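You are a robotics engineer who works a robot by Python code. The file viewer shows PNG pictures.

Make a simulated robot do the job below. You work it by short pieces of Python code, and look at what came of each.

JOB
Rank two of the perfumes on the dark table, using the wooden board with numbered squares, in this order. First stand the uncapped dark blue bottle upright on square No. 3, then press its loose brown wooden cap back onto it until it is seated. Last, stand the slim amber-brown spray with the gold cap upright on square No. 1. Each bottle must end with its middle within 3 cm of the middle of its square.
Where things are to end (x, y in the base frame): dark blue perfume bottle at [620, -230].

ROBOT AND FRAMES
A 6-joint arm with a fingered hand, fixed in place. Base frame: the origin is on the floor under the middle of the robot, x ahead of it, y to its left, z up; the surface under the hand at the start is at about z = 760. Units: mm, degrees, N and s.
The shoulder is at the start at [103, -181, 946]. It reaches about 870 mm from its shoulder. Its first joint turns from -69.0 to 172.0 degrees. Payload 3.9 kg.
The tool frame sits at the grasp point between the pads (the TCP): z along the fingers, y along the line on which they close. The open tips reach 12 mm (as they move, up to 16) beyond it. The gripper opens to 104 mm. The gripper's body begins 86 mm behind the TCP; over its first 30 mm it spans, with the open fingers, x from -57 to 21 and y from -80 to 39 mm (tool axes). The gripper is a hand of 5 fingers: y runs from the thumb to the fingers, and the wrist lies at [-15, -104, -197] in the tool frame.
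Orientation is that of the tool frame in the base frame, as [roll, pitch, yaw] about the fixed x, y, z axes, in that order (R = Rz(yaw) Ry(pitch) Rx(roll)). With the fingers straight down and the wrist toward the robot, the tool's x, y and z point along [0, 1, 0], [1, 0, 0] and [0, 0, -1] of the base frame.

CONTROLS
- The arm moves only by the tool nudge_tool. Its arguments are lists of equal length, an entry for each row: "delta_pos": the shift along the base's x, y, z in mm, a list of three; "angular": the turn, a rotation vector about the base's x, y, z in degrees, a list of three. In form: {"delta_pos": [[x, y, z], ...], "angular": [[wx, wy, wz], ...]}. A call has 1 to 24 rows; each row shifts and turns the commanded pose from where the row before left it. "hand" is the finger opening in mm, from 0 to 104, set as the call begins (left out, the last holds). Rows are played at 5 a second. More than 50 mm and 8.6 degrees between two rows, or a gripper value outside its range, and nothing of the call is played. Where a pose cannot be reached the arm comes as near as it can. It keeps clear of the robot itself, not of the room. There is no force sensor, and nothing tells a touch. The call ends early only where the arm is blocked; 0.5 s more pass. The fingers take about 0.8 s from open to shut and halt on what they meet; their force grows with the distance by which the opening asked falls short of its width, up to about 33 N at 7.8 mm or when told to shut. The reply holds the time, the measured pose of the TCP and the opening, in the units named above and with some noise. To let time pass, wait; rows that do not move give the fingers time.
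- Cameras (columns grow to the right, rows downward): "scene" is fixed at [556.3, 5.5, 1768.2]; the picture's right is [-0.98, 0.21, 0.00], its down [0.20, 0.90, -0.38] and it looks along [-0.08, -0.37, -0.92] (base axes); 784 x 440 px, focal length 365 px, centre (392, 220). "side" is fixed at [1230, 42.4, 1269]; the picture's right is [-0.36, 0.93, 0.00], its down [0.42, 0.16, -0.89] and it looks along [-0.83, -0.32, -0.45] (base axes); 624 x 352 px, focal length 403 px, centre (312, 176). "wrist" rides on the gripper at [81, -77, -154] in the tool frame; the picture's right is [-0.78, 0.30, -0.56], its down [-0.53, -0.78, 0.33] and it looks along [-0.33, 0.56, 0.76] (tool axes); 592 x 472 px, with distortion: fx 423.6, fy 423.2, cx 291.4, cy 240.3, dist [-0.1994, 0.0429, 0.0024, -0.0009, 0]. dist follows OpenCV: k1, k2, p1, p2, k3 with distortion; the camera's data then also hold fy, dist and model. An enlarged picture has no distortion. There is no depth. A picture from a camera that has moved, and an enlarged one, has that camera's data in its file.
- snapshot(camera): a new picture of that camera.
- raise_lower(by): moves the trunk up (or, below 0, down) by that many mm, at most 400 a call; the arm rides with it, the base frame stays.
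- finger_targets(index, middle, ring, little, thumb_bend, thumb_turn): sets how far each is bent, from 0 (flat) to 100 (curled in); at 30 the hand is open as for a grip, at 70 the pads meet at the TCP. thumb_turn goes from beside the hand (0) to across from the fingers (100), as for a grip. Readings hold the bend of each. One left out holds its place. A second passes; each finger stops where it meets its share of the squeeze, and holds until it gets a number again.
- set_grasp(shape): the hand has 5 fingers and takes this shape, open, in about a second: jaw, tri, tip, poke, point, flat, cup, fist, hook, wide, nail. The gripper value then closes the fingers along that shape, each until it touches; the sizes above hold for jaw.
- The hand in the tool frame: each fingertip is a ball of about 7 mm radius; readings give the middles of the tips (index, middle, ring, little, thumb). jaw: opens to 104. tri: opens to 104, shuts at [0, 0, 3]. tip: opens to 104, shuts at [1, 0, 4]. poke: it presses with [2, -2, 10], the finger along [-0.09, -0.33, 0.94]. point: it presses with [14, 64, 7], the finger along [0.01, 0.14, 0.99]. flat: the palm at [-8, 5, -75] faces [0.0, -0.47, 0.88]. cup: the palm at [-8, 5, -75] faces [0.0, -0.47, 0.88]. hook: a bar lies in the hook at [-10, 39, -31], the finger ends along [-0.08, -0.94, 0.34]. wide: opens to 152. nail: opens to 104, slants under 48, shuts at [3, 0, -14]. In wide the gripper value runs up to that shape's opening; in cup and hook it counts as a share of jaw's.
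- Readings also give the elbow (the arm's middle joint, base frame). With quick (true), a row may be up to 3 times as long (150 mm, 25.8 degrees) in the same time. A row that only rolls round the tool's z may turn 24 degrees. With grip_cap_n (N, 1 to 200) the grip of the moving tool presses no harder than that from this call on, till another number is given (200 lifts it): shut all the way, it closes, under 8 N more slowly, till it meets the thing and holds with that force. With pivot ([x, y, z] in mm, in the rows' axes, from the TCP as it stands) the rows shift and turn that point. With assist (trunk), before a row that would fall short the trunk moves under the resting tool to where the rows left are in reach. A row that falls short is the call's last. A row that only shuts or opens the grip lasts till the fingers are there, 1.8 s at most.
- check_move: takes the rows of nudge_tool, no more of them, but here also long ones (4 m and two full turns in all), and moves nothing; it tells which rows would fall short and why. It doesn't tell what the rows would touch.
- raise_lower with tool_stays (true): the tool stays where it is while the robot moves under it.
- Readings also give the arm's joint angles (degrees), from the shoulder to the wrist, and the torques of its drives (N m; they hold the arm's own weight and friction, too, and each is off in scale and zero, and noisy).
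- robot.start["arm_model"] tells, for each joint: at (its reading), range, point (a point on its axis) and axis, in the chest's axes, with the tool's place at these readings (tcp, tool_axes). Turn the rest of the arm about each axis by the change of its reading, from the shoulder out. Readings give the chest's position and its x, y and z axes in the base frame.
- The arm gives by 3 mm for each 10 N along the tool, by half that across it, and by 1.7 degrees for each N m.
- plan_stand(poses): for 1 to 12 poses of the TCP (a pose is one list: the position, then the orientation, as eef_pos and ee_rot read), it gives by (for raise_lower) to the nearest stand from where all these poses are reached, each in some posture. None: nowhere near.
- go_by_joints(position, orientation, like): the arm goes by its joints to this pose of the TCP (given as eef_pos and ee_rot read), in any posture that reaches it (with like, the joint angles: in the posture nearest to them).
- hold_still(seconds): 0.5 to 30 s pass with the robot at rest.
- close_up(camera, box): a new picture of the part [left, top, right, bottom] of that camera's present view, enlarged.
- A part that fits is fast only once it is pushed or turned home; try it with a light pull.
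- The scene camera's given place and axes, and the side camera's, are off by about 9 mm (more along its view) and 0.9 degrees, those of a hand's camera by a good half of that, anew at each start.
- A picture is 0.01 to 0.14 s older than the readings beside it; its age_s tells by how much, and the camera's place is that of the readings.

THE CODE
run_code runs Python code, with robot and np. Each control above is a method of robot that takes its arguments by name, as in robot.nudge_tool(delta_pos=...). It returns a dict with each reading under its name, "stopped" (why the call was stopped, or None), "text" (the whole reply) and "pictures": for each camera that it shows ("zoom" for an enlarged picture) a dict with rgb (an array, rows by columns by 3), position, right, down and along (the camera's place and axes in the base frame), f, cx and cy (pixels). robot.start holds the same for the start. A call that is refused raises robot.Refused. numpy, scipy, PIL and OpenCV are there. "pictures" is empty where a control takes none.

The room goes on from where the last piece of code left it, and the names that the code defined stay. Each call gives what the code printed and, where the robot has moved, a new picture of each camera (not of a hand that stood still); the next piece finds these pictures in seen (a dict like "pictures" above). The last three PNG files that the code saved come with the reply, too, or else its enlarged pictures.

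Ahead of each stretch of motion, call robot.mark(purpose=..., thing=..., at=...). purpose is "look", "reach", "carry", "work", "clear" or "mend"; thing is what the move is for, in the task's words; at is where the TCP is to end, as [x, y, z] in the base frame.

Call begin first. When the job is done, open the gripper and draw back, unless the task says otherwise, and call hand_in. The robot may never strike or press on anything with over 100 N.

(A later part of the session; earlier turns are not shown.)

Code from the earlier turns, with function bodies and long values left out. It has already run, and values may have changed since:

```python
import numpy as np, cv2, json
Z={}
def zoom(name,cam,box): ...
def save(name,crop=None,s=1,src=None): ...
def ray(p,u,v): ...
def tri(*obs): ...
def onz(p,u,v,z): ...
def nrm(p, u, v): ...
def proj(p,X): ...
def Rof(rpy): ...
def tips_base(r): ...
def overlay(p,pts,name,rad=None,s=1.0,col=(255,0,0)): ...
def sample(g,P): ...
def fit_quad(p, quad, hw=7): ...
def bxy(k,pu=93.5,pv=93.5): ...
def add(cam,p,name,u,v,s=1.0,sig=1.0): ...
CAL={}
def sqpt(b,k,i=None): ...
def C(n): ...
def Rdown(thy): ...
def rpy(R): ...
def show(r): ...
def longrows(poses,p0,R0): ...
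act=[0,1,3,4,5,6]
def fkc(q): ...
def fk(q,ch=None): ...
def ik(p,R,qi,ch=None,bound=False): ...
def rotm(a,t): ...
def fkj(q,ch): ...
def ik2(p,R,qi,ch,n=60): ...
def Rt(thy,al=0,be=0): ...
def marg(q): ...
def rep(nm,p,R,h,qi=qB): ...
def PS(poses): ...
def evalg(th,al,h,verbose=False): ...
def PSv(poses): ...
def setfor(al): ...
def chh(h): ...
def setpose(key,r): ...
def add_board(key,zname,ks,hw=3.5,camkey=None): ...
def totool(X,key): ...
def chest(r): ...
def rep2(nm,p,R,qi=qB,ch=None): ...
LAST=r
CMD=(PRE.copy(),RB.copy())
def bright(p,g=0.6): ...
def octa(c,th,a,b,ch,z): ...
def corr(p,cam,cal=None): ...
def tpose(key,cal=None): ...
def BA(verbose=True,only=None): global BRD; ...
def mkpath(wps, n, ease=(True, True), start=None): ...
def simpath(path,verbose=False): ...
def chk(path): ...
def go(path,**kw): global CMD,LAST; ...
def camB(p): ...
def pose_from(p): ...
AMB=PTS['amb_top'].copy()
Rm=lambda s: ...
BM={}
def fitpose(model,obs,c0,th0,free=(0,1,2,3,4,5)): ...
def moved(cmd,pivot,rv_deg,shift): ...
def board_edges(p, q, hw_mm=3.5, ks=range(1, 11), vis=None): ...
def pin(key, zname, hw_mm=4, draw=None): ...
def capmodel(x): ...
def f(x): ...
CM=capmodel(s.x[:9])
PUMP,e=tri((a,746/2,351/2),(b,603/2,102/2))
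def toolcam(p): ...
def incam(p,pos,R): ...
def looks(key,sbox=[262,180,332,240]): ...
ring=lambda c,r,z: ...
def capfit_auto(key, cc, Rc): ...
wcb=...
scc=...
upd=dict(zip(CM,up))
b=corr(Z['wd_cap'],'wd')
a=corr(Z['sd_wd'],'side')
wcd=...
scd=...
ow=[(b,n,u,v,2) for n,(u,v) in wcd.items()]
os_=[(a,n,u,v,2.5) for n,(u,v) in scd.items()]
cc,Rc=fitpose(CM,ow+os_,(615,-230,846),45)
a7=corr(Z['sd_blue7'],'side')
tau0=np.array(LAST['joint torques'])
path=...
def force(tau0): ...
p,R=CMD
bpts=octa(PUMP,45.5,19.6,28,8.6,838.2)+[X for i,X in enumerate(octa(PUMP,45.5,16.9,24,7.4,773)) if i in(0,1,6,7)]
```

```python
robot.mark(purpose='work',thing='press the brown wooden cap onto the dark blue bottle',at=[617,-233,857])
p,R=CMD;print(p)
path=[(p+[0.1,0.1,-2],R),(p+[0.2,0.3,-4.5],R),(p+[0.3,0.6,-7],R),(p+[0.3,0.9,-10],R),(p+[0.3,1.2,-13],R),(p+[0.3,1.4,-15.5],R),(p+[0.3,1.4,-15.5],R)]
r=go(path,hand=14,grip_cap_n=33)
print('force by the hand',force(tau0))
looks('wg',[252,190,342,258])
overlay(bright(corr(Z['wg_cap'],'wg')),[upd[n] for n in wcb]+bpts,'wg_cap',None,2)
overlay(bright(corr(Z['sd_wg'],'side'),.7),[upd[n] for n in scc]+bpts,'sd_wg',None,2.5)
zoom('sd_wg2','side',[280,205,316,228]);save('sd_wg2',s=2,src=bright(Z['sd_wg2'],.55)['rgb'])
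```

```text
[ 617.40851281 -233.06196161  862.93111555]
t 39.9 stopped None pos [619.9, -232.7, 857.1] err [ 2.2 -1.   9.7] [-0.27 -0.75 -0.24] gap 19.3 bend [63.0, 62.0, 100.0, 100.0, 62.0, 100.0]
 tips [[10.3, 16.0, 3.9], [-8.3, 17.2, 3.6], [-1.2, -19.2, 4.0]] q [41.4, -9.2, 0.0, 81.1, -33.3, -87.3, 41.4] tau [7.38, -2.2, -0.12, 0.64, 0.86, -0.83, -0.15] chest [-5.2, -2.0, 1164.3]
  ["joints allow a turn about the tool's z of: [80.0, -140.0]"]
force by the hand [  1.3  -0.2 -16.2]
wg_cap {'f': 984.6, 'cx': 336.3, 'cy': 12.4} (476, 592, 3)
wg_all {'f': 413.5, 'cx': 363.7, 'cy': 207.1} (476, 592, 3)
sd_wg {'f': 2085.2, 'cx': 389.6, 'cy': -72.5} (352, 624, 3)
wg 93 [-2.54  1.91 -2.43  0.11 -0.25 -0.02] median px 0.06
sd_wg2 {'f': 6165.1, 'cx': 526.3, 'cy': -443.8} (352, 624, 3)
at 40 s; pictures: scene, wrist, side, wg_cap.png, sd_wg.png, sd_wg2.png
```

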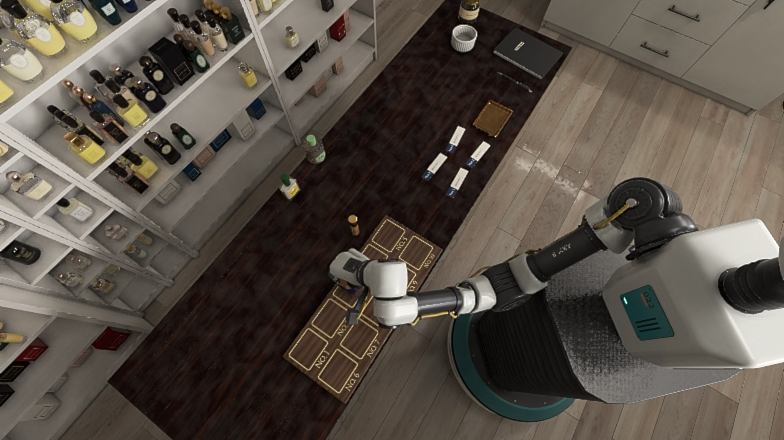

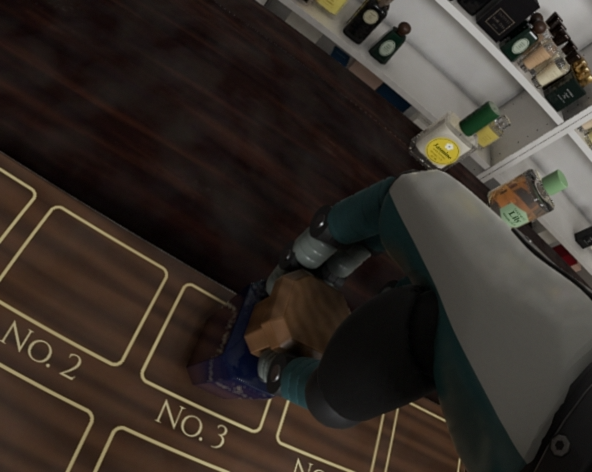

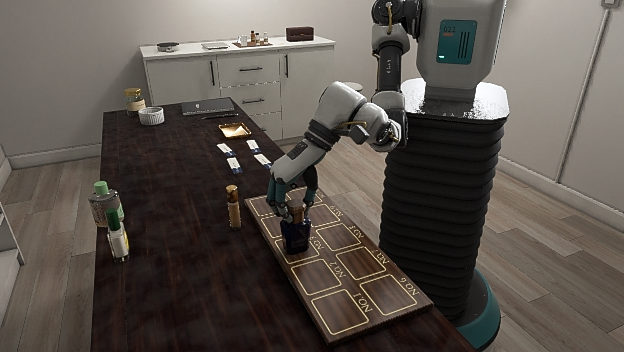

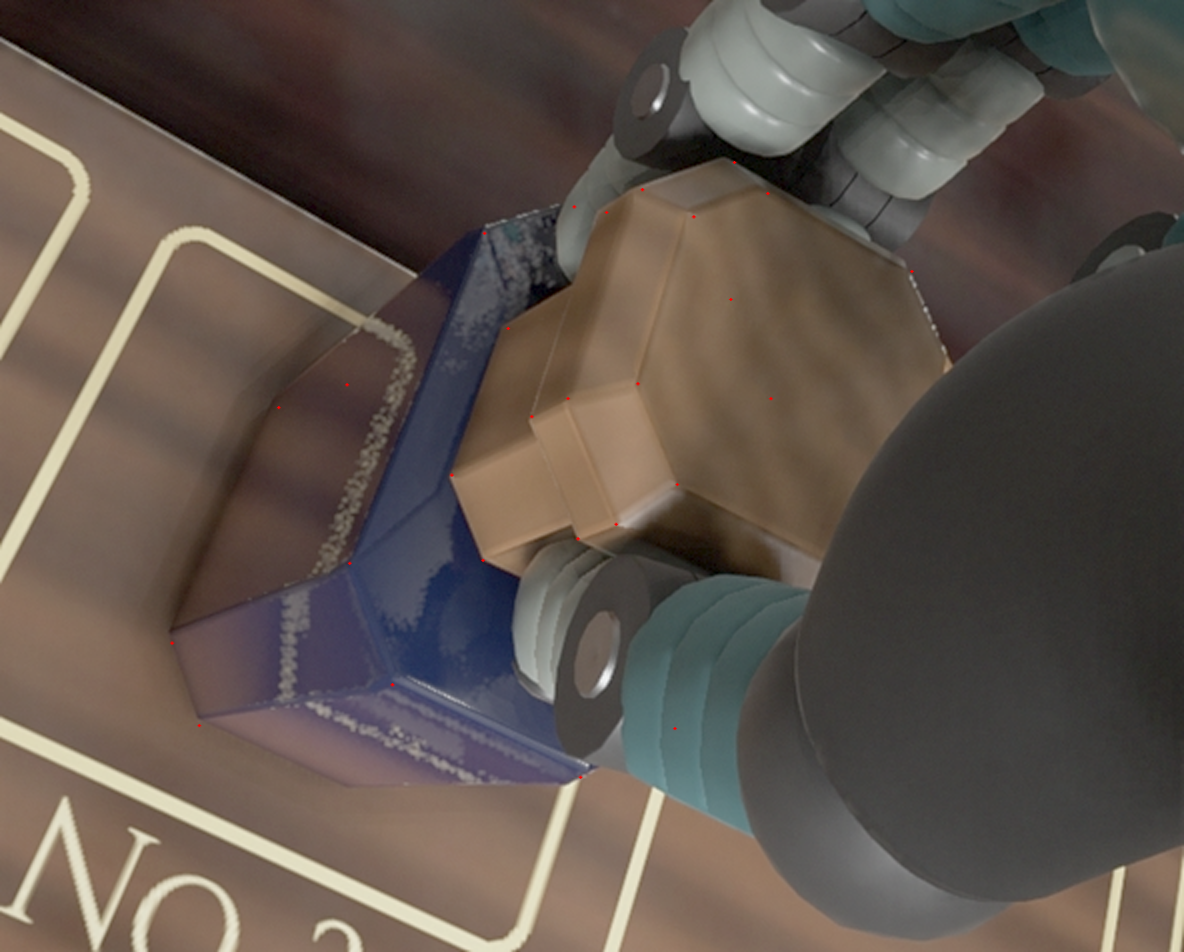

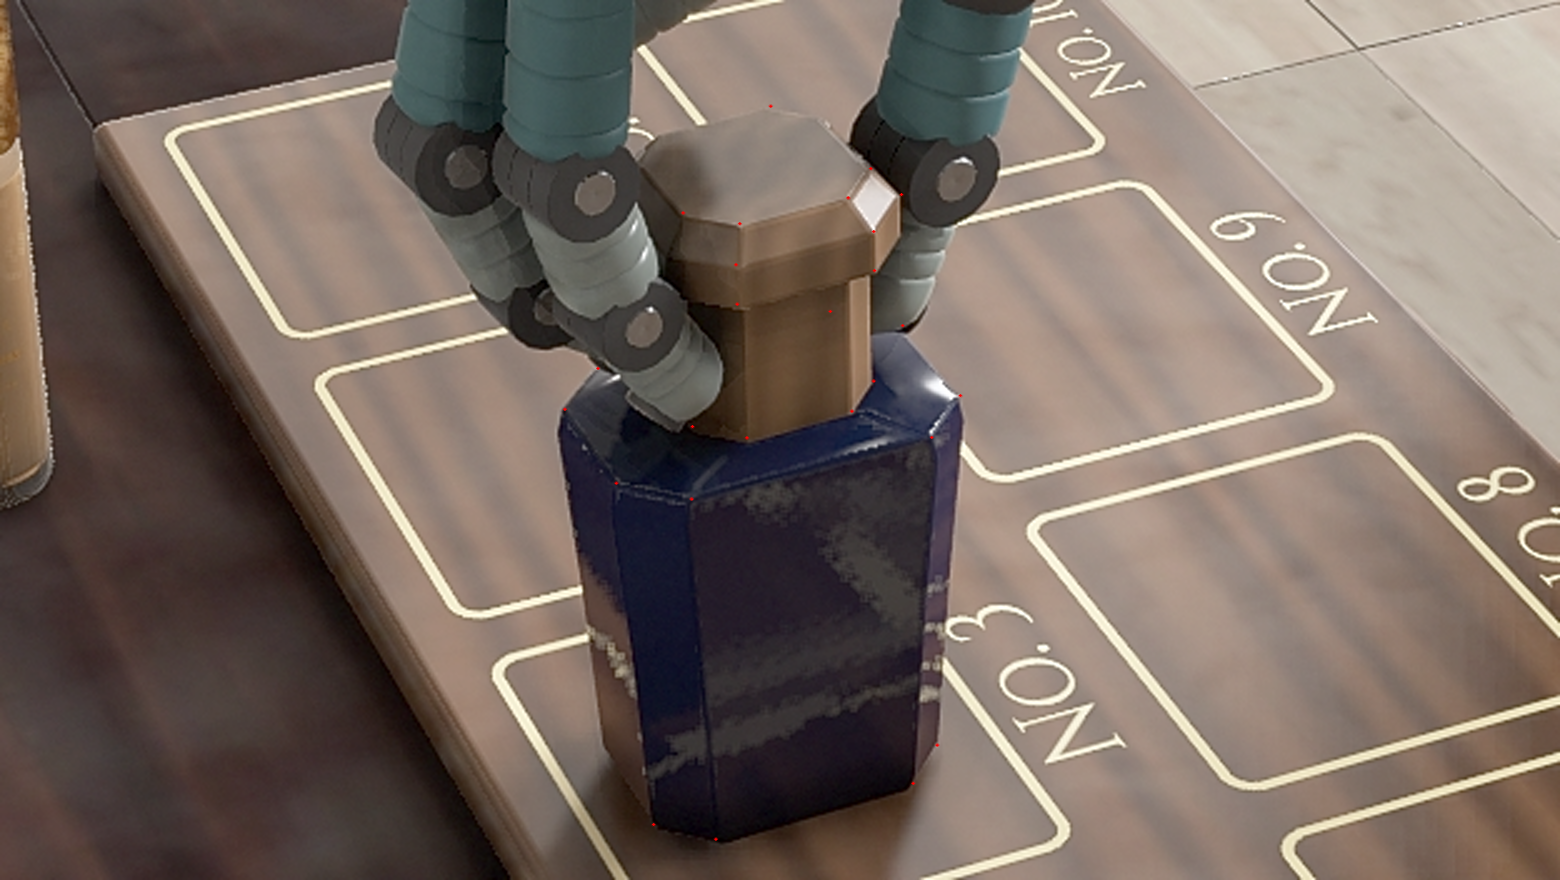

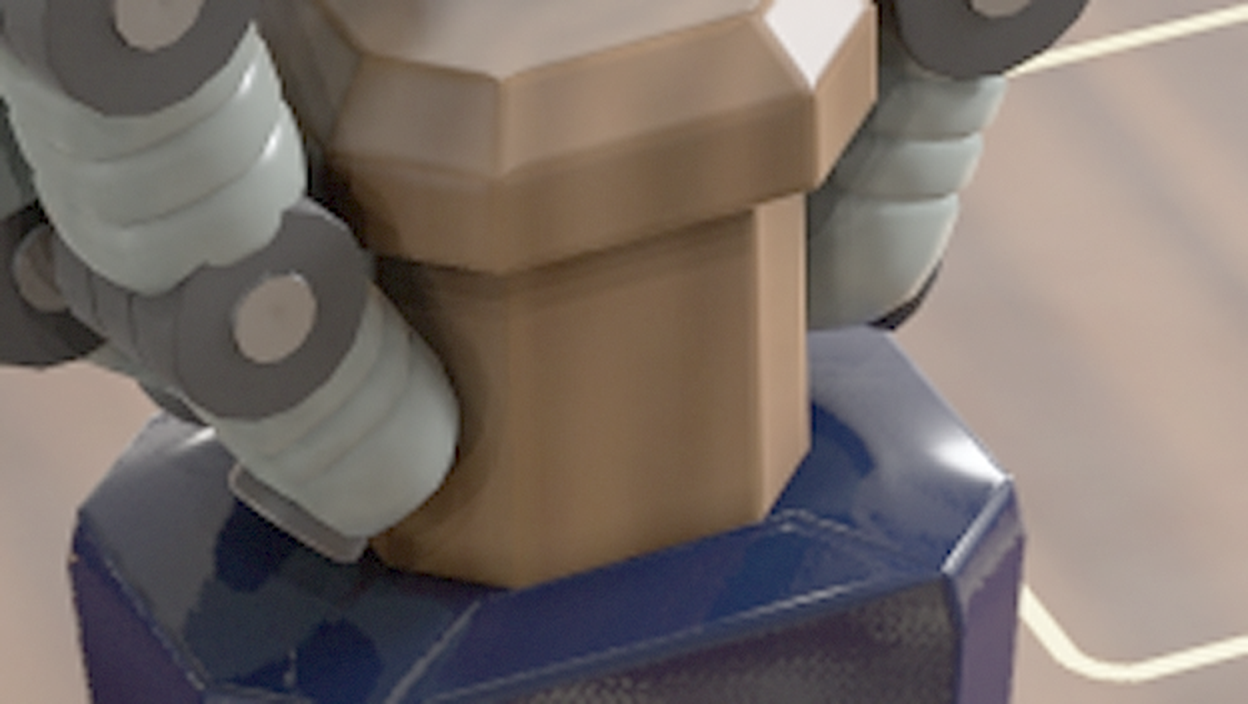

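```python
robot.mark(purpose='work',thing='try the cap with a light pull',at=[617,-233,861])
p,R=CMD
r=go([(p+[0,-0.2,3.5],R),(p+[0,-0.5,7.5],R),(p+[0,-0.8,11],R),(p+[0,-0.8,13.7],R)])
print('force by the hand',force(tau0))
looks('wh',[252,190,342,258])
overlay(bright(corr(Z['wh_cap'],'wh')),[upd[n] for n in wcb]+bpts,'wh_cap',None,2)
overlay(bright(corr(Z['sd_wh'],'side'),.7),[upd[n] for n in scc]+bpts,'sd_wh',None,2.5)
zoom('sd_wh2','side',[280,205,316,228]);save('sd_wh2',s=2,src=bright(Z['sd_wh2'],.55)['rgb'])
```

```text
t 41.2 stopped None pos [619.0, -232.2, 859.3] err [ 1.3  0.3 -1.8] [-0.07  0.17 -0.1 ] gap 18.4 bend [62.0, 62.0, 100.0, 100.0, 60.0, 100.0]
 tips [[8.3, 16.8, 4.6], [-8.3, 17.2, 3.6], [0.6, -20.5, 3.1]] q [41.9, -9.3, 0.0, 81.6, -33.2, -88.7, 40.6] tau [17.89, -1.92, -0.17, 7.39, -1.25, 0.74, 0.0] chest [-2.8, -2.3, 1166.1]
  ["joints allow a turn about the tool's z of: [80.0, -150.0]"]
force by the hand [-1.   0.7  3.2]
wh_cap {'f': 984.6, 'cx': 336.3, 'cy': 12.4} (476, 592, 3)
wh_all {'f': 413.5, 'cx': 363.7, 'cy': 207.1} (476, 592, 3)
sd_wh {'f': 2085.2, 'cx': 389.6, 'cy': -72.5} (352, 624, 3)
wh 93 [-2.3   2.07 -1.85  0.04 -0.25  0.08] median px 0.04
sd_wh2 {'f': 6165.1, 'cx': 526.3, 'cy': -443.8} (352, 624, 3)
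at 41 s; pictures: scene, wrist, side, wh_cap.png, sd_wh.png, sd_wh2.png
```

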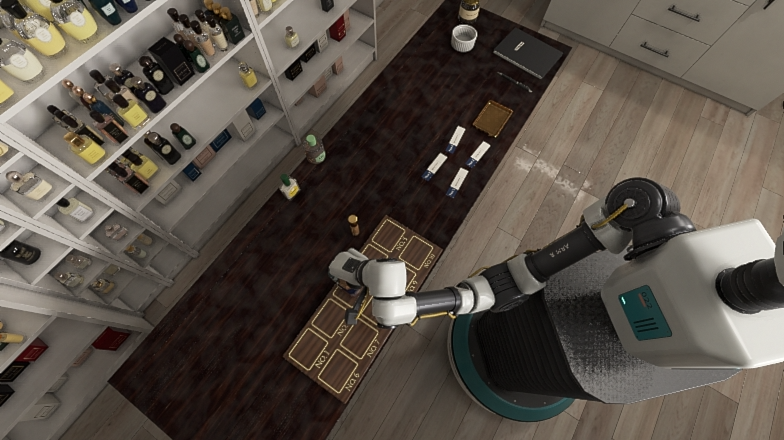

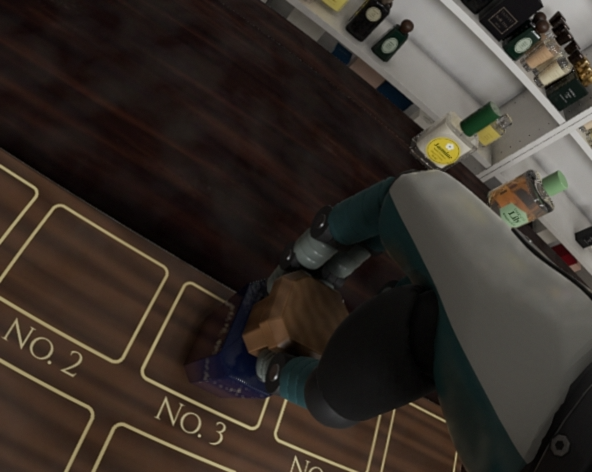

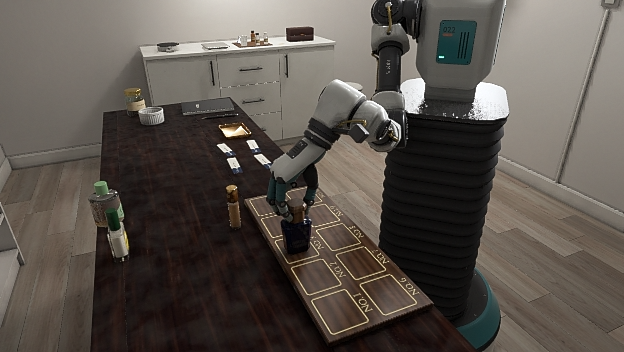

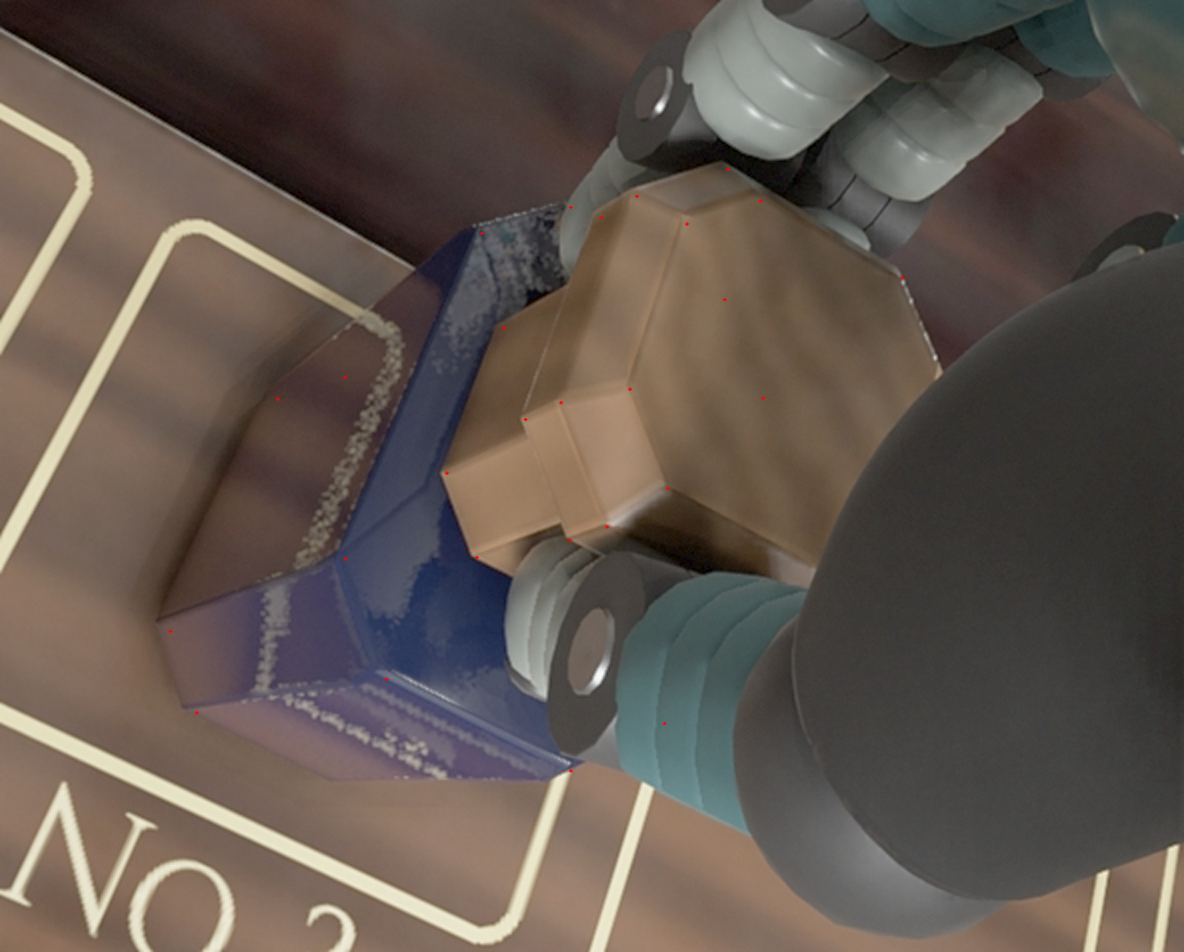

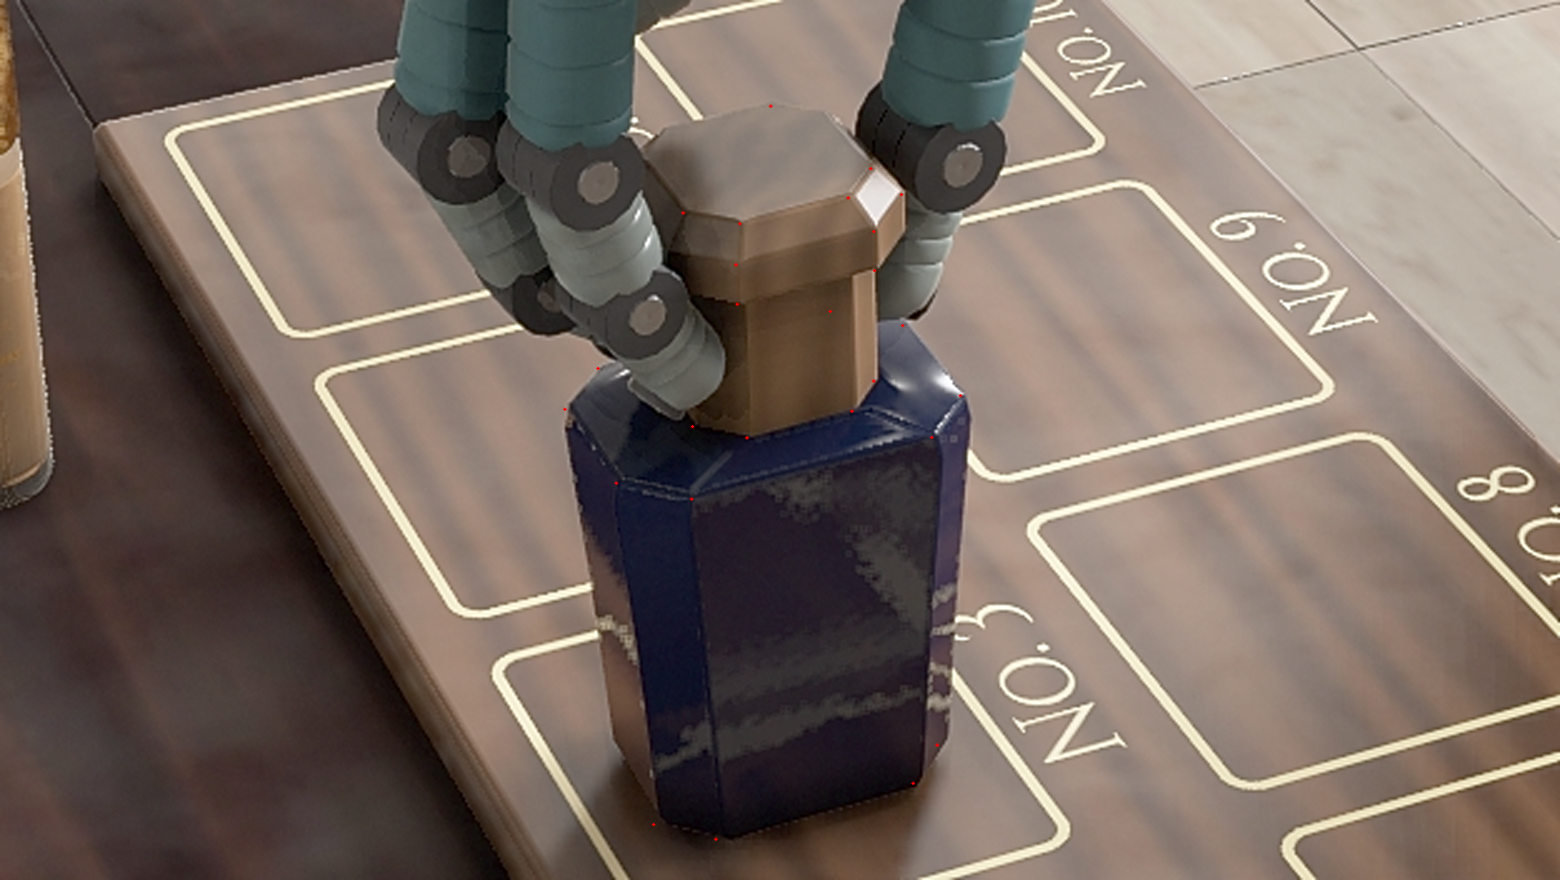

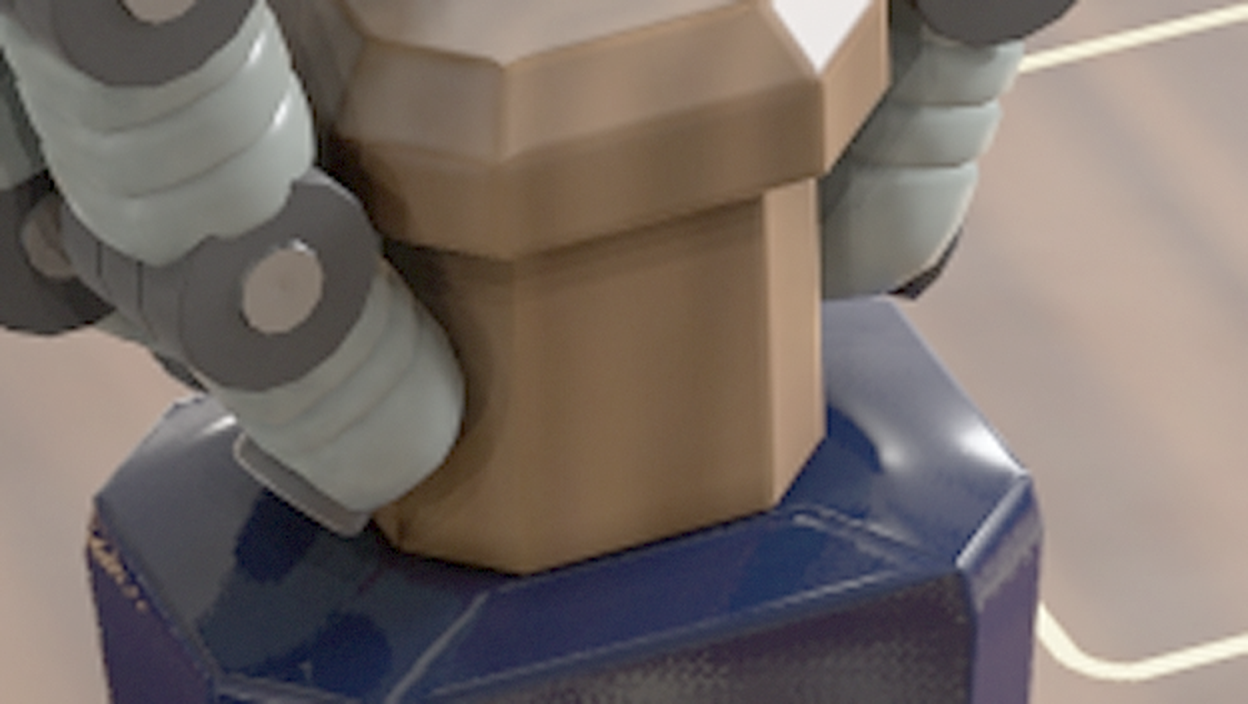

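```python
b=corr(Z['wh_cap'],'wh');a=corr(Z['sd_wh'],'side')
ob=[(b,n,u,v,2) for n,(u,v) in {'s7':(476,226),'s0':(337,554),'s1':(381,674),'b0':(157,621),'b1':(185,707),'b7':(265,390)}.items()]
oa=[(a,n,u,v,2.5) for n,(u,v) in {'s7':(696,497),'s0':(940,435),'s1':(968,393),'s6':(620,480),'b7':(724,838),'b0':(920,783),'b6':(661,821)}.items()]
cb,Rb=fitpose(BM,oa+ob,(616,-230,773),45)
wch={'t7':(685,218),'t0':(627,387),'t1':(665,487),'m7':(631,191),'m0':(558,401),'m1':(605,526),'m6':(722,162),'l0':(522,418),'l1':(565,540),'b7':(498,323),'b0':(441,471),'b1':(472,556)}
sch={'t7':(743,221),'t0':(851,195),'t1':(873,166),'t6':(686,210),'m0':(877,228),'m1':(904,192),'l7':(741,302),'l0':(877,267),'b7':(750,435),'b0':(855,408),'b1':(877,378)}
cc,Rc=fitpose(CM,[(b,n,u,v,2) for n,(u,v) in wch.items()]+[(a,n,u,v,2.5) for n,(u,v) in sch.items()],(615,-230,844),45)
print('cap base in the bottle frame',(Rb.T@(cc-cb)).round(2))
```

```text
c [ 616.66 -228.74  774.19] axis [-0.0073 -0.0064  1.    ] tilt 0.55 yaw 45.5 rms mm 0.23
c [ 615.92 -229.77  843.68] axis [-0.0032 -0.0029  1.    ] tilt 0.25 yaw 46.2 rms mm 0.09
cap base in the bottle frame [-0.59 -0.25 69.5 ]
at 41 s; pictures: none, as the robot has not moved
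```

```python
p,R=CMD
RA=Rt(-35)
GA=np.array([AMB[0],AMB[1],760.7+57+3.6])-RA@[0.2,-1.0,0]+[0.5,-0.6,1.5]
pdn=p+[-0.4,-0.4,-3.0]
pathA=mkpath([(pdn+[0,0,40],R),(np.array([612,-255,915]),Rt(-43)),(np.array([592,-340,912]),Rt(-38)),(GA+[2,8,72],RA),(GA+[0,0,58],RA)],12,start=(pdn,R))
for pp,_ in pathA: print(pp.round(0),end=' ')
print()
for th in (0,10,20,30):
    rep2('sq1 %d'%th,(747.3,-97.3,834),Rt(th),np.array(LAST['joint angles']));rep2('sq1 up %d'%th,(747.3,-97.3,900),Rt(th),np.array(LAST['joint angles']))
robot.mark(purpose='carry',thing='dark blue bottle',at=pdn.round(0).tolist())
r=go([(p+[-0.2,-0.2,-1.5],R),(pdn,R)]);print(force(tau0))
robot.mark(purpose='clear',thing='brown wooden cap',at=[617,-233,900])
r=go([CMD],hand=62)
robot.mark(purpose='reach',thing='amber-brown spray',at=GA.round(0).tolist())
simpath(pathA);r=go(pathA)
```

```text
[ 617. -233.  865.] [ 617. -233.  879.] [ 617. -233.  896.] [ 613. -250.  914.] [ 608. -274.  915.] [ 602. -299.  914.] [ 595. -326.  913.] [ 589. -351.  911.] [ 583. -376.  903.] [ 579. -391.  895.] [ 578. -397.  885.] [ 577. -399.  881.] 
sq1 0                          [ 67. -12.  30. -13. -56.  13.] err 0 marg 11 sv 39 elb [ 333. -112. 1039.] wr [ 643. -112. 1031.]
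sq1 up 0                       [ 69. -13.  39. -12. -67.  11.] err 0 marg 10 sv 53 elb [ 337. -109. 1050.] wr [ 643. -112. 1097.]
sq1 10                         [ 68. -11.  30.  -4. -57.  -1.] err 0 marg 12 sv 36 elb [ 337. -121. 1042.] wr [ 647. -130. 1031.]
sq1 up 10                      [ 70. -11.  39.  -4. -67.  -1.] err 0 marg 12 sv 51 elb [ 340. -118. 1052.] wr [ 647. -130. 1097.]
sq1 20                         [ 71.  -9.  26.   5. -56. -14.] err 0 marg 14 sv 26 elb [ 344. -131. 1058.] wr [ 654. -147. 1031.]
sq1 up 20                      [ 72.  -9.  37.   4. -68. -13.] err 0 marg 14 sv 44 elb [ 346. -129. 1062.] wr [ 654. -147. 1097.]
sq1 30                         [ 74.  -7.  21.  14. -57. -28.] err 3 marg 16 sv 4 elb [ 358. -142. 1103.] wr [ 661. -163. 1032.]
sq1 up 30                      [ 76.  -8.  30.  13. -67. -25.] err 0 marg 15 sv 29 elb [ 353. -140. 1084.] wr [ 664. -163. 1097.]
t 42.6 stopped None pos [617.6, -232.7, 860.2] err [0.3 0.2 2.1] [-0.14 -0.05 -0.01] gap 18.4 bend [62.0, 62.0, 100.0, 100.0, 60.0, 100.0]
 tips [[8.3, 16.8, 4.6], [-8.7, 16.8, 4.0], [0.7, -21.2, 3.1]] q [41.6, -9.1, 0.0, 81.7, -33.0, -88.4, 40.7] tau [15.04, -0.25, -0.07, 5.07, -0.92, 0.34, -0.04] chest [-2.8, -2.2, 1165.7]
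  ["joints allow a turn about the tool's z of: [80.0, -150.0]"]
[ 1.7 -2.6 -3.5]
t 44.6 stopped None pos [618.0, -233.8, 857.3] err [ 0.7 -0.9 -0.8] [-0.07  0.03  0.09] gap 61.2 bend [46.0, 46.0, 95.0, 96.0, 47.0, 99.0]
 tips [[8.7, 38.1, 4.1], [-8.8, 38.7, 4.1], [0.4, -38.4, 3.9]] q [41.5, -9.1, 0.0, 81.7, -33.0, -88.4, 40.7] tau [17.45, -1.98, -0.08, 6.14, -1.1, 0.61, 0.04] chest [-2.6, -2.6, 1165.7]
  ["joints allow a turn about the tool's z of: [80.0, -150.0]"]
err 0.0 marg 14 sv 94 elbz 913 dq 6 maxstep 27.1 mm 2.5 deg
t 47.4 stopped None pos [576.3, -398.6, 879.3] err [-0.8  0.3 -1.5] [ 0.23  0.33 -0.1 ] gap 61.2 bend [46.0, 46.0, 95.0, 96.0, 47.0, 99.0]
 tips [[8.7, 38.1, 4.1], [-8.8, 38.7, 4.1], [0.4, -38.4, 3.9]] q [37.8, 18.4, 0.0, 92.5, -1.9, -93.4, 28.9] tau [15.94, 4.65, -0.14, 5.89, -0.99, 0.73, -0.03] chest [-3.5, -3.3, 1165.2]
  ["joints allow a turn about the tool's z of: [100.0, -120.0]"]
at 47 s; pictures: scene, wrist, side
```

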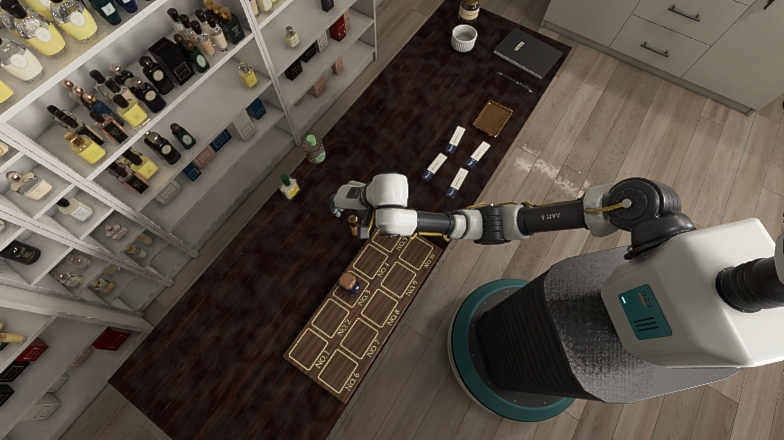

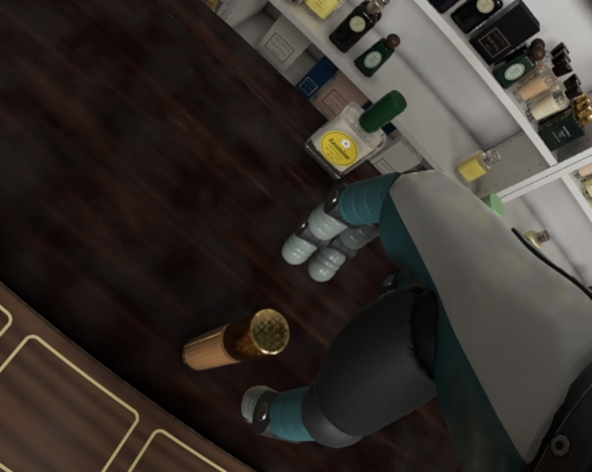

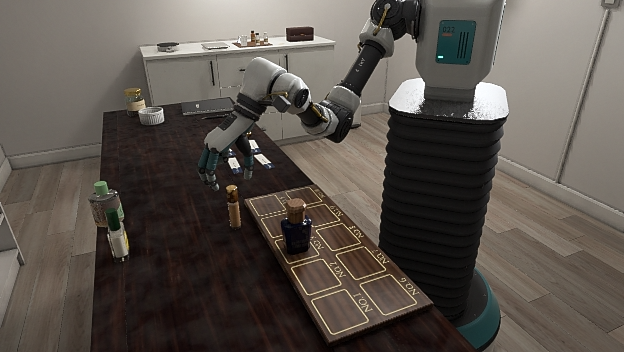

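```python
setpose('wi',LAST);CAL['wi']=np.zeros(6)
zoom('wi_all','wrist',[0,200,340,472]);pin('wi','wi_all')
zoom('wi_amb','wrist',[170,280,310,390]);zoom('sd_i','side',[190,160,330,260]);zoom('sd_blue9','side',[267,192,327,257])
overlay(bright(corr(Z['wi_amb'],'wi')),ring(AMB,11.35,862)+ring(AMB,11.2,760.7),'o1',None,2)
overlay(bright(corr(Z['sd_i'],'side'),.7),tips_base(LAST)[[0,1,4]],'o2',7,2.5)
save('sd_blue9',s=2.5,src=bright(Z['sd_blue9'],.6)['rgb'])
q=corr(Z['wi_amb'],'wi');print('tcp by pinned camera',(q['position']-camB(q)@camB(toolcam(q)).T@toolcam(q)['position']).round(1),CMD[0])
```

```text
wi_all {'f': 627.9, 'cx': 514.8, 'cy': 67.6} (476, 592, 3)
wi 24 [-1.34  1.32 -1.6   0.16  0.03 -0.06] median px 0.02
wi_amb {'f': 1723.3, 'cx': 514.0, 'cy': -160.0} (476, 592, 3)
sd_i {'f': 1418.0, 'cx': 495.0, 'cy': 56.3} (352, 624, 3)
sd_blue9 {'f': 2181.5, 'cx': 393.2, 'cy': -86.6} (352, 624, 3)
tcp by pinned camera [ 576.7 -397.8  879.2] [ 577.11571863 -398.87866188  880.8       ]
at 47 s; pictures: o1.png, o2.png, sd_blue9.png
```

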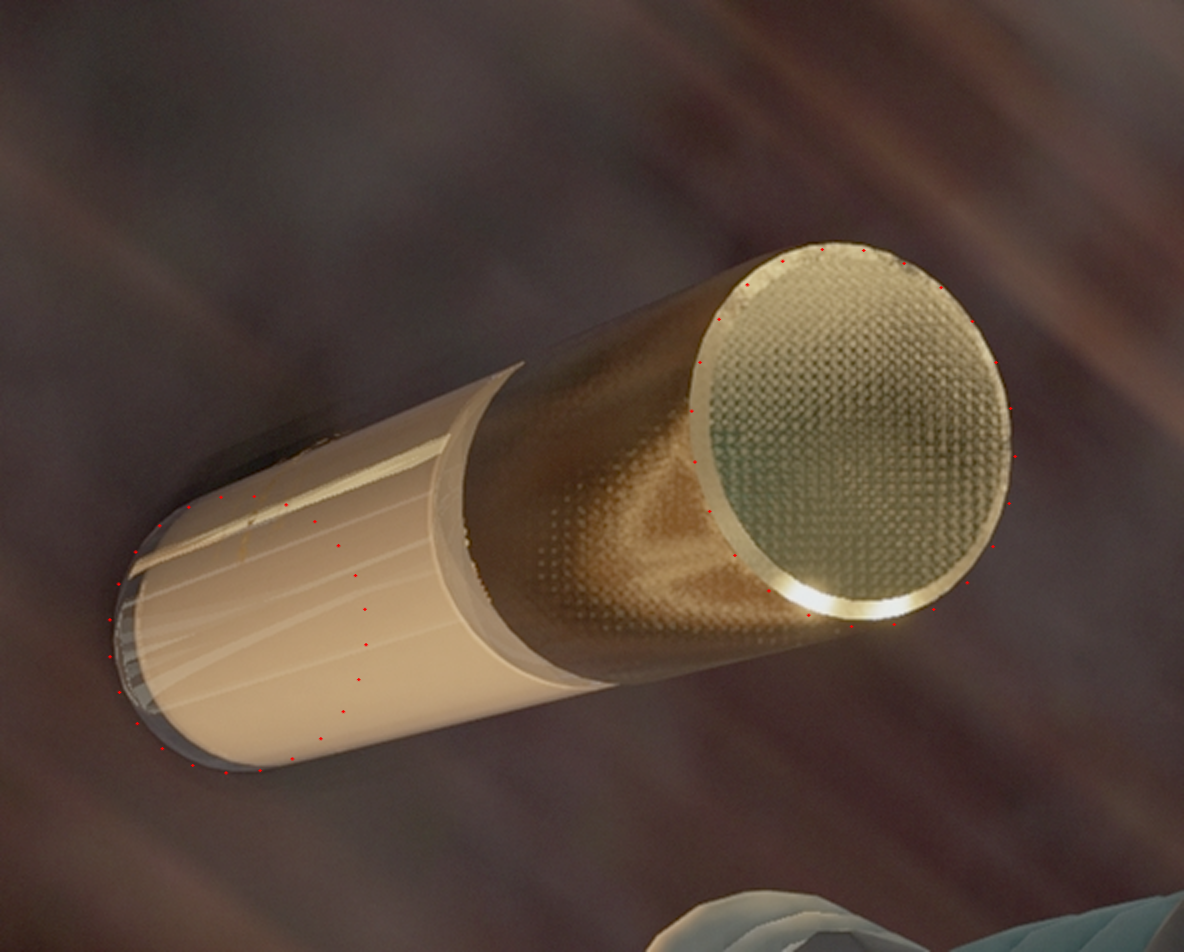

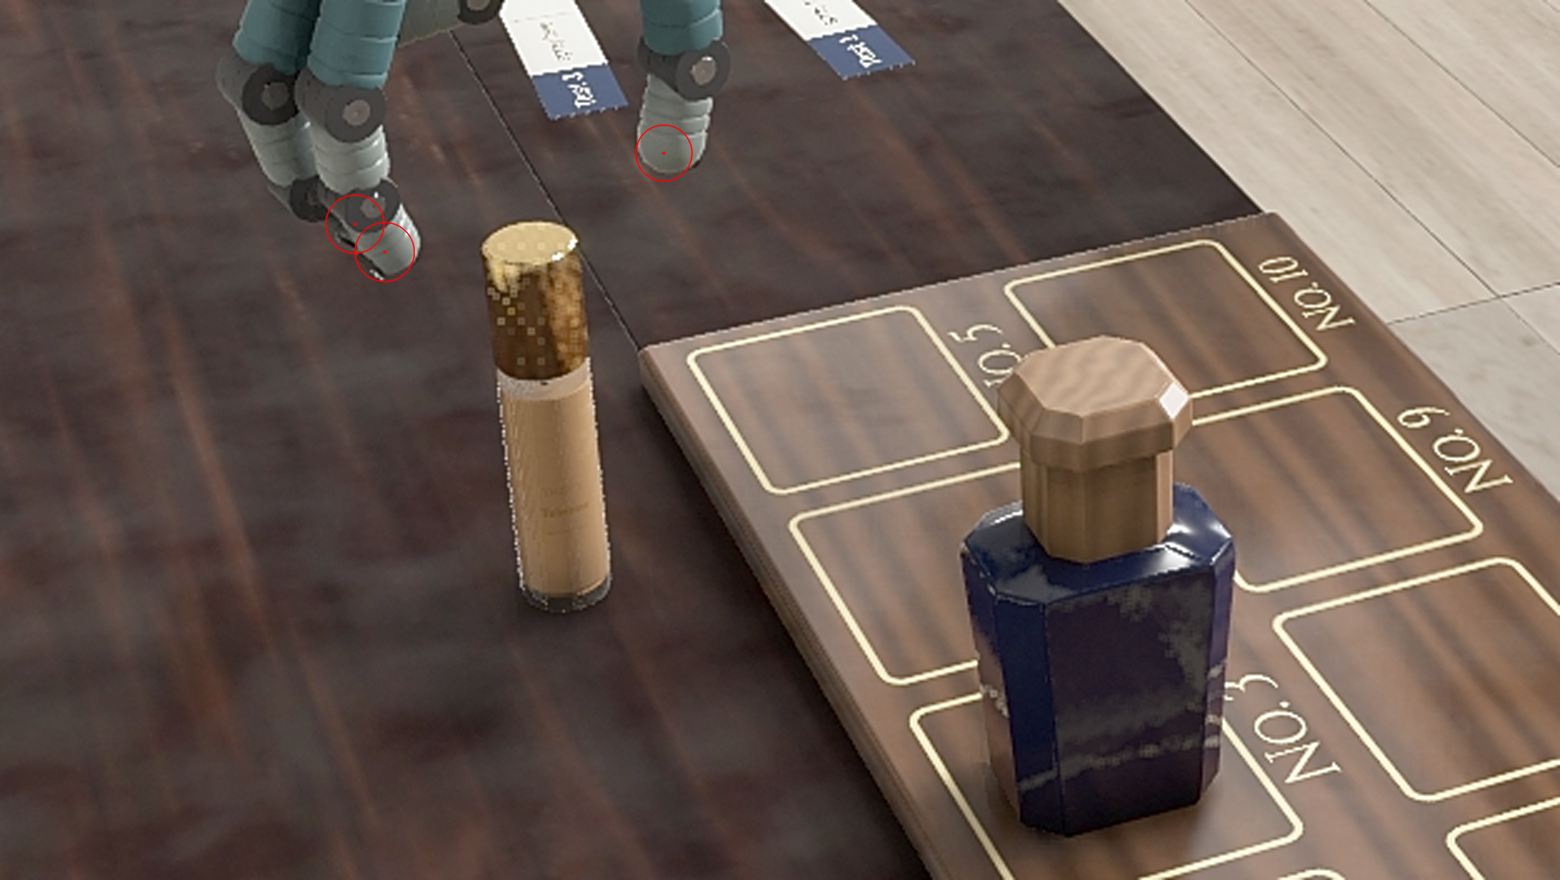

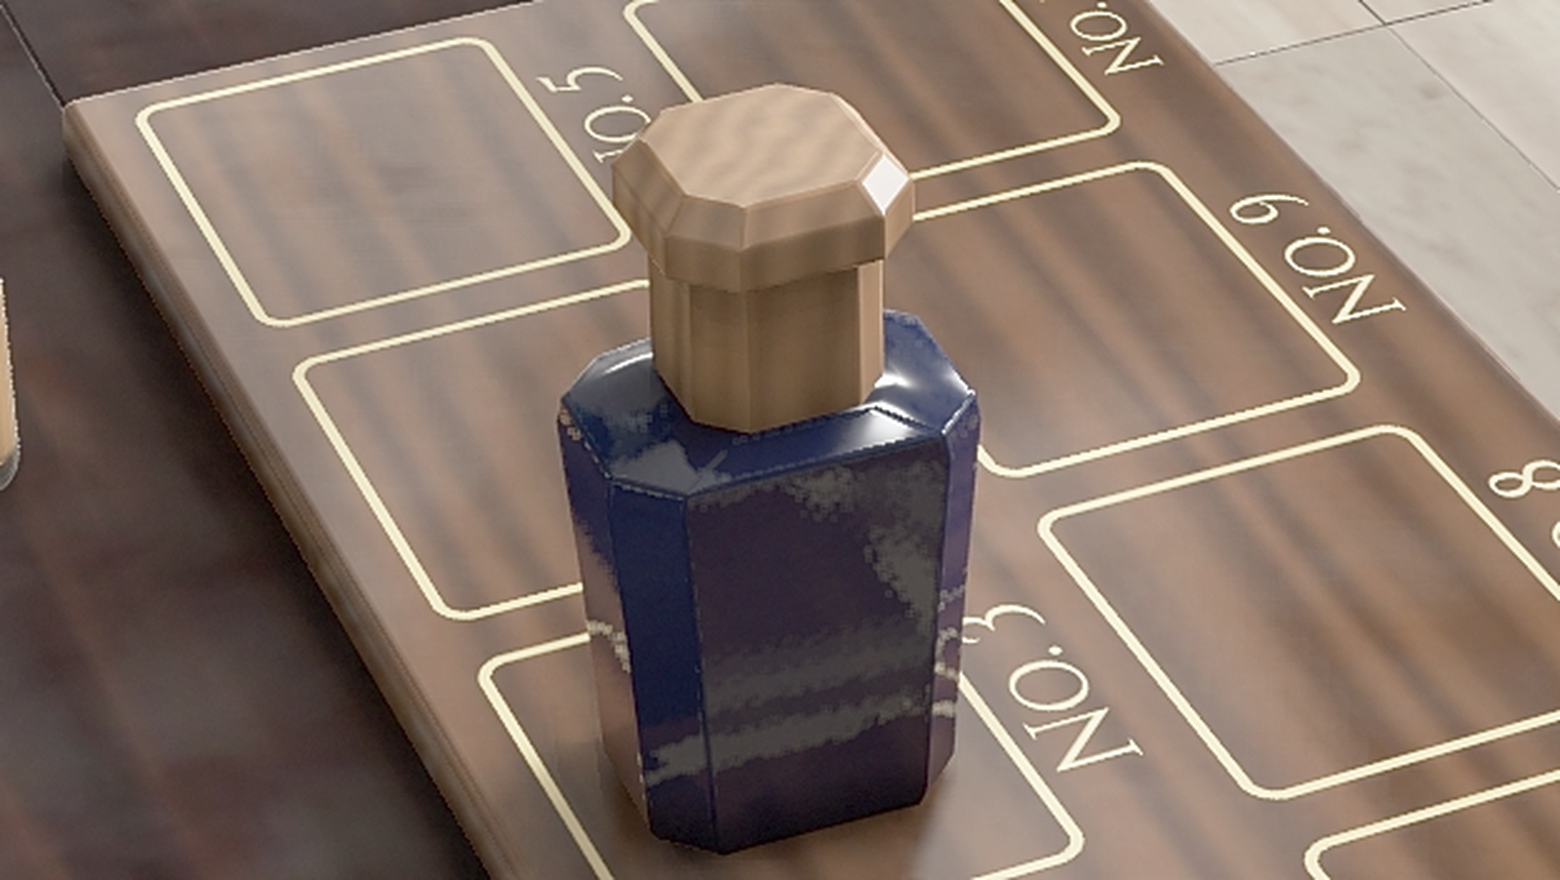

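```python
t=np.array([CMD[0][0]-1.6,CMD[0][1]+0.4,GA[2]])
path=mkpath([(t,RA)],6);simpath(path);r=go(path,hand=50)
setpose('wj',LAST);CAL['wj']=np.zeros(6)
zoom('wj_all','wrist',[0,200,340,472]);pin('wj','wj_all')
zoom('wj_amb','wrist',[170,220,380,430]);zoom('sd_j','side',[190,160,280,235])
q=corr(Z['wj_amb'],'wj');Rw=camB(q)@camB(toolcam(q)).T;pw=q['position']-Rw@toolcam(q)['position'];print('tcp',pw.round(1),'spray in tool',(Rw.T@(np.array([575.9,-397.8,817.7])-pw)).round(1))
overlay(bright(q),ring(AMB,11.35,862)+ring(AMB,11.2,760.7),'o1',None,2)
overlay(bright(corr(Z['sd_j'],'side'),.7),tips_base(LAST)[[0,1,4]],'o2',7,2.5)
```

```text
err 0.0 marg 23 sv 95 elbz 895 dq 2 maxstep 13.2 mm 0.0 deg
t 49.0 stopped None pos [577.5, -398.4, 822.6] err [ 2.   0.1 -0.2] [ 0.23  0.33 -0.1 ] gap 49.2 bend [51.0, 51.0, 95.0, 96.0, 52.0, 100.0]
 tips [[8.3, 32.1, 4.5], [-8.7, 31.9, 4.1], [-1.2, -32.8, 3.5]] q [32.9, 17.2, 0.0, 88.4, -3.1, -84.9, 30.8] tau [14.39, 4.92, -0.19, 6.47, -1.05, 0.72, 0.01] chest [-3.5, -3.2, 1165.2]
  ["joints allow a turn about the tool's z of: [100.0, -110.0]"]
wj_all {'f': 627.9, 'cx': 514.8, 'cy': 67.6} (476, 592, 3)
wj 20 [-0.28  0.92 -0.65  0.11 -0.05  0.03] median px 0.01
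wj_amb {'f': 910.4, 'cx': 333.8, 'cy': 44.5} (476, 592, 3)
sd_j {'f': 1890.6, 'cx': 673.4, 'cy': 75.1} (352, 624, 3)
tcp [ 576.7 -396.9  820.8] spray in tool [-1.2 -0.1  3.1]
at 49 s; pictures: scene, wrist, side, o1.png, o2.png
```

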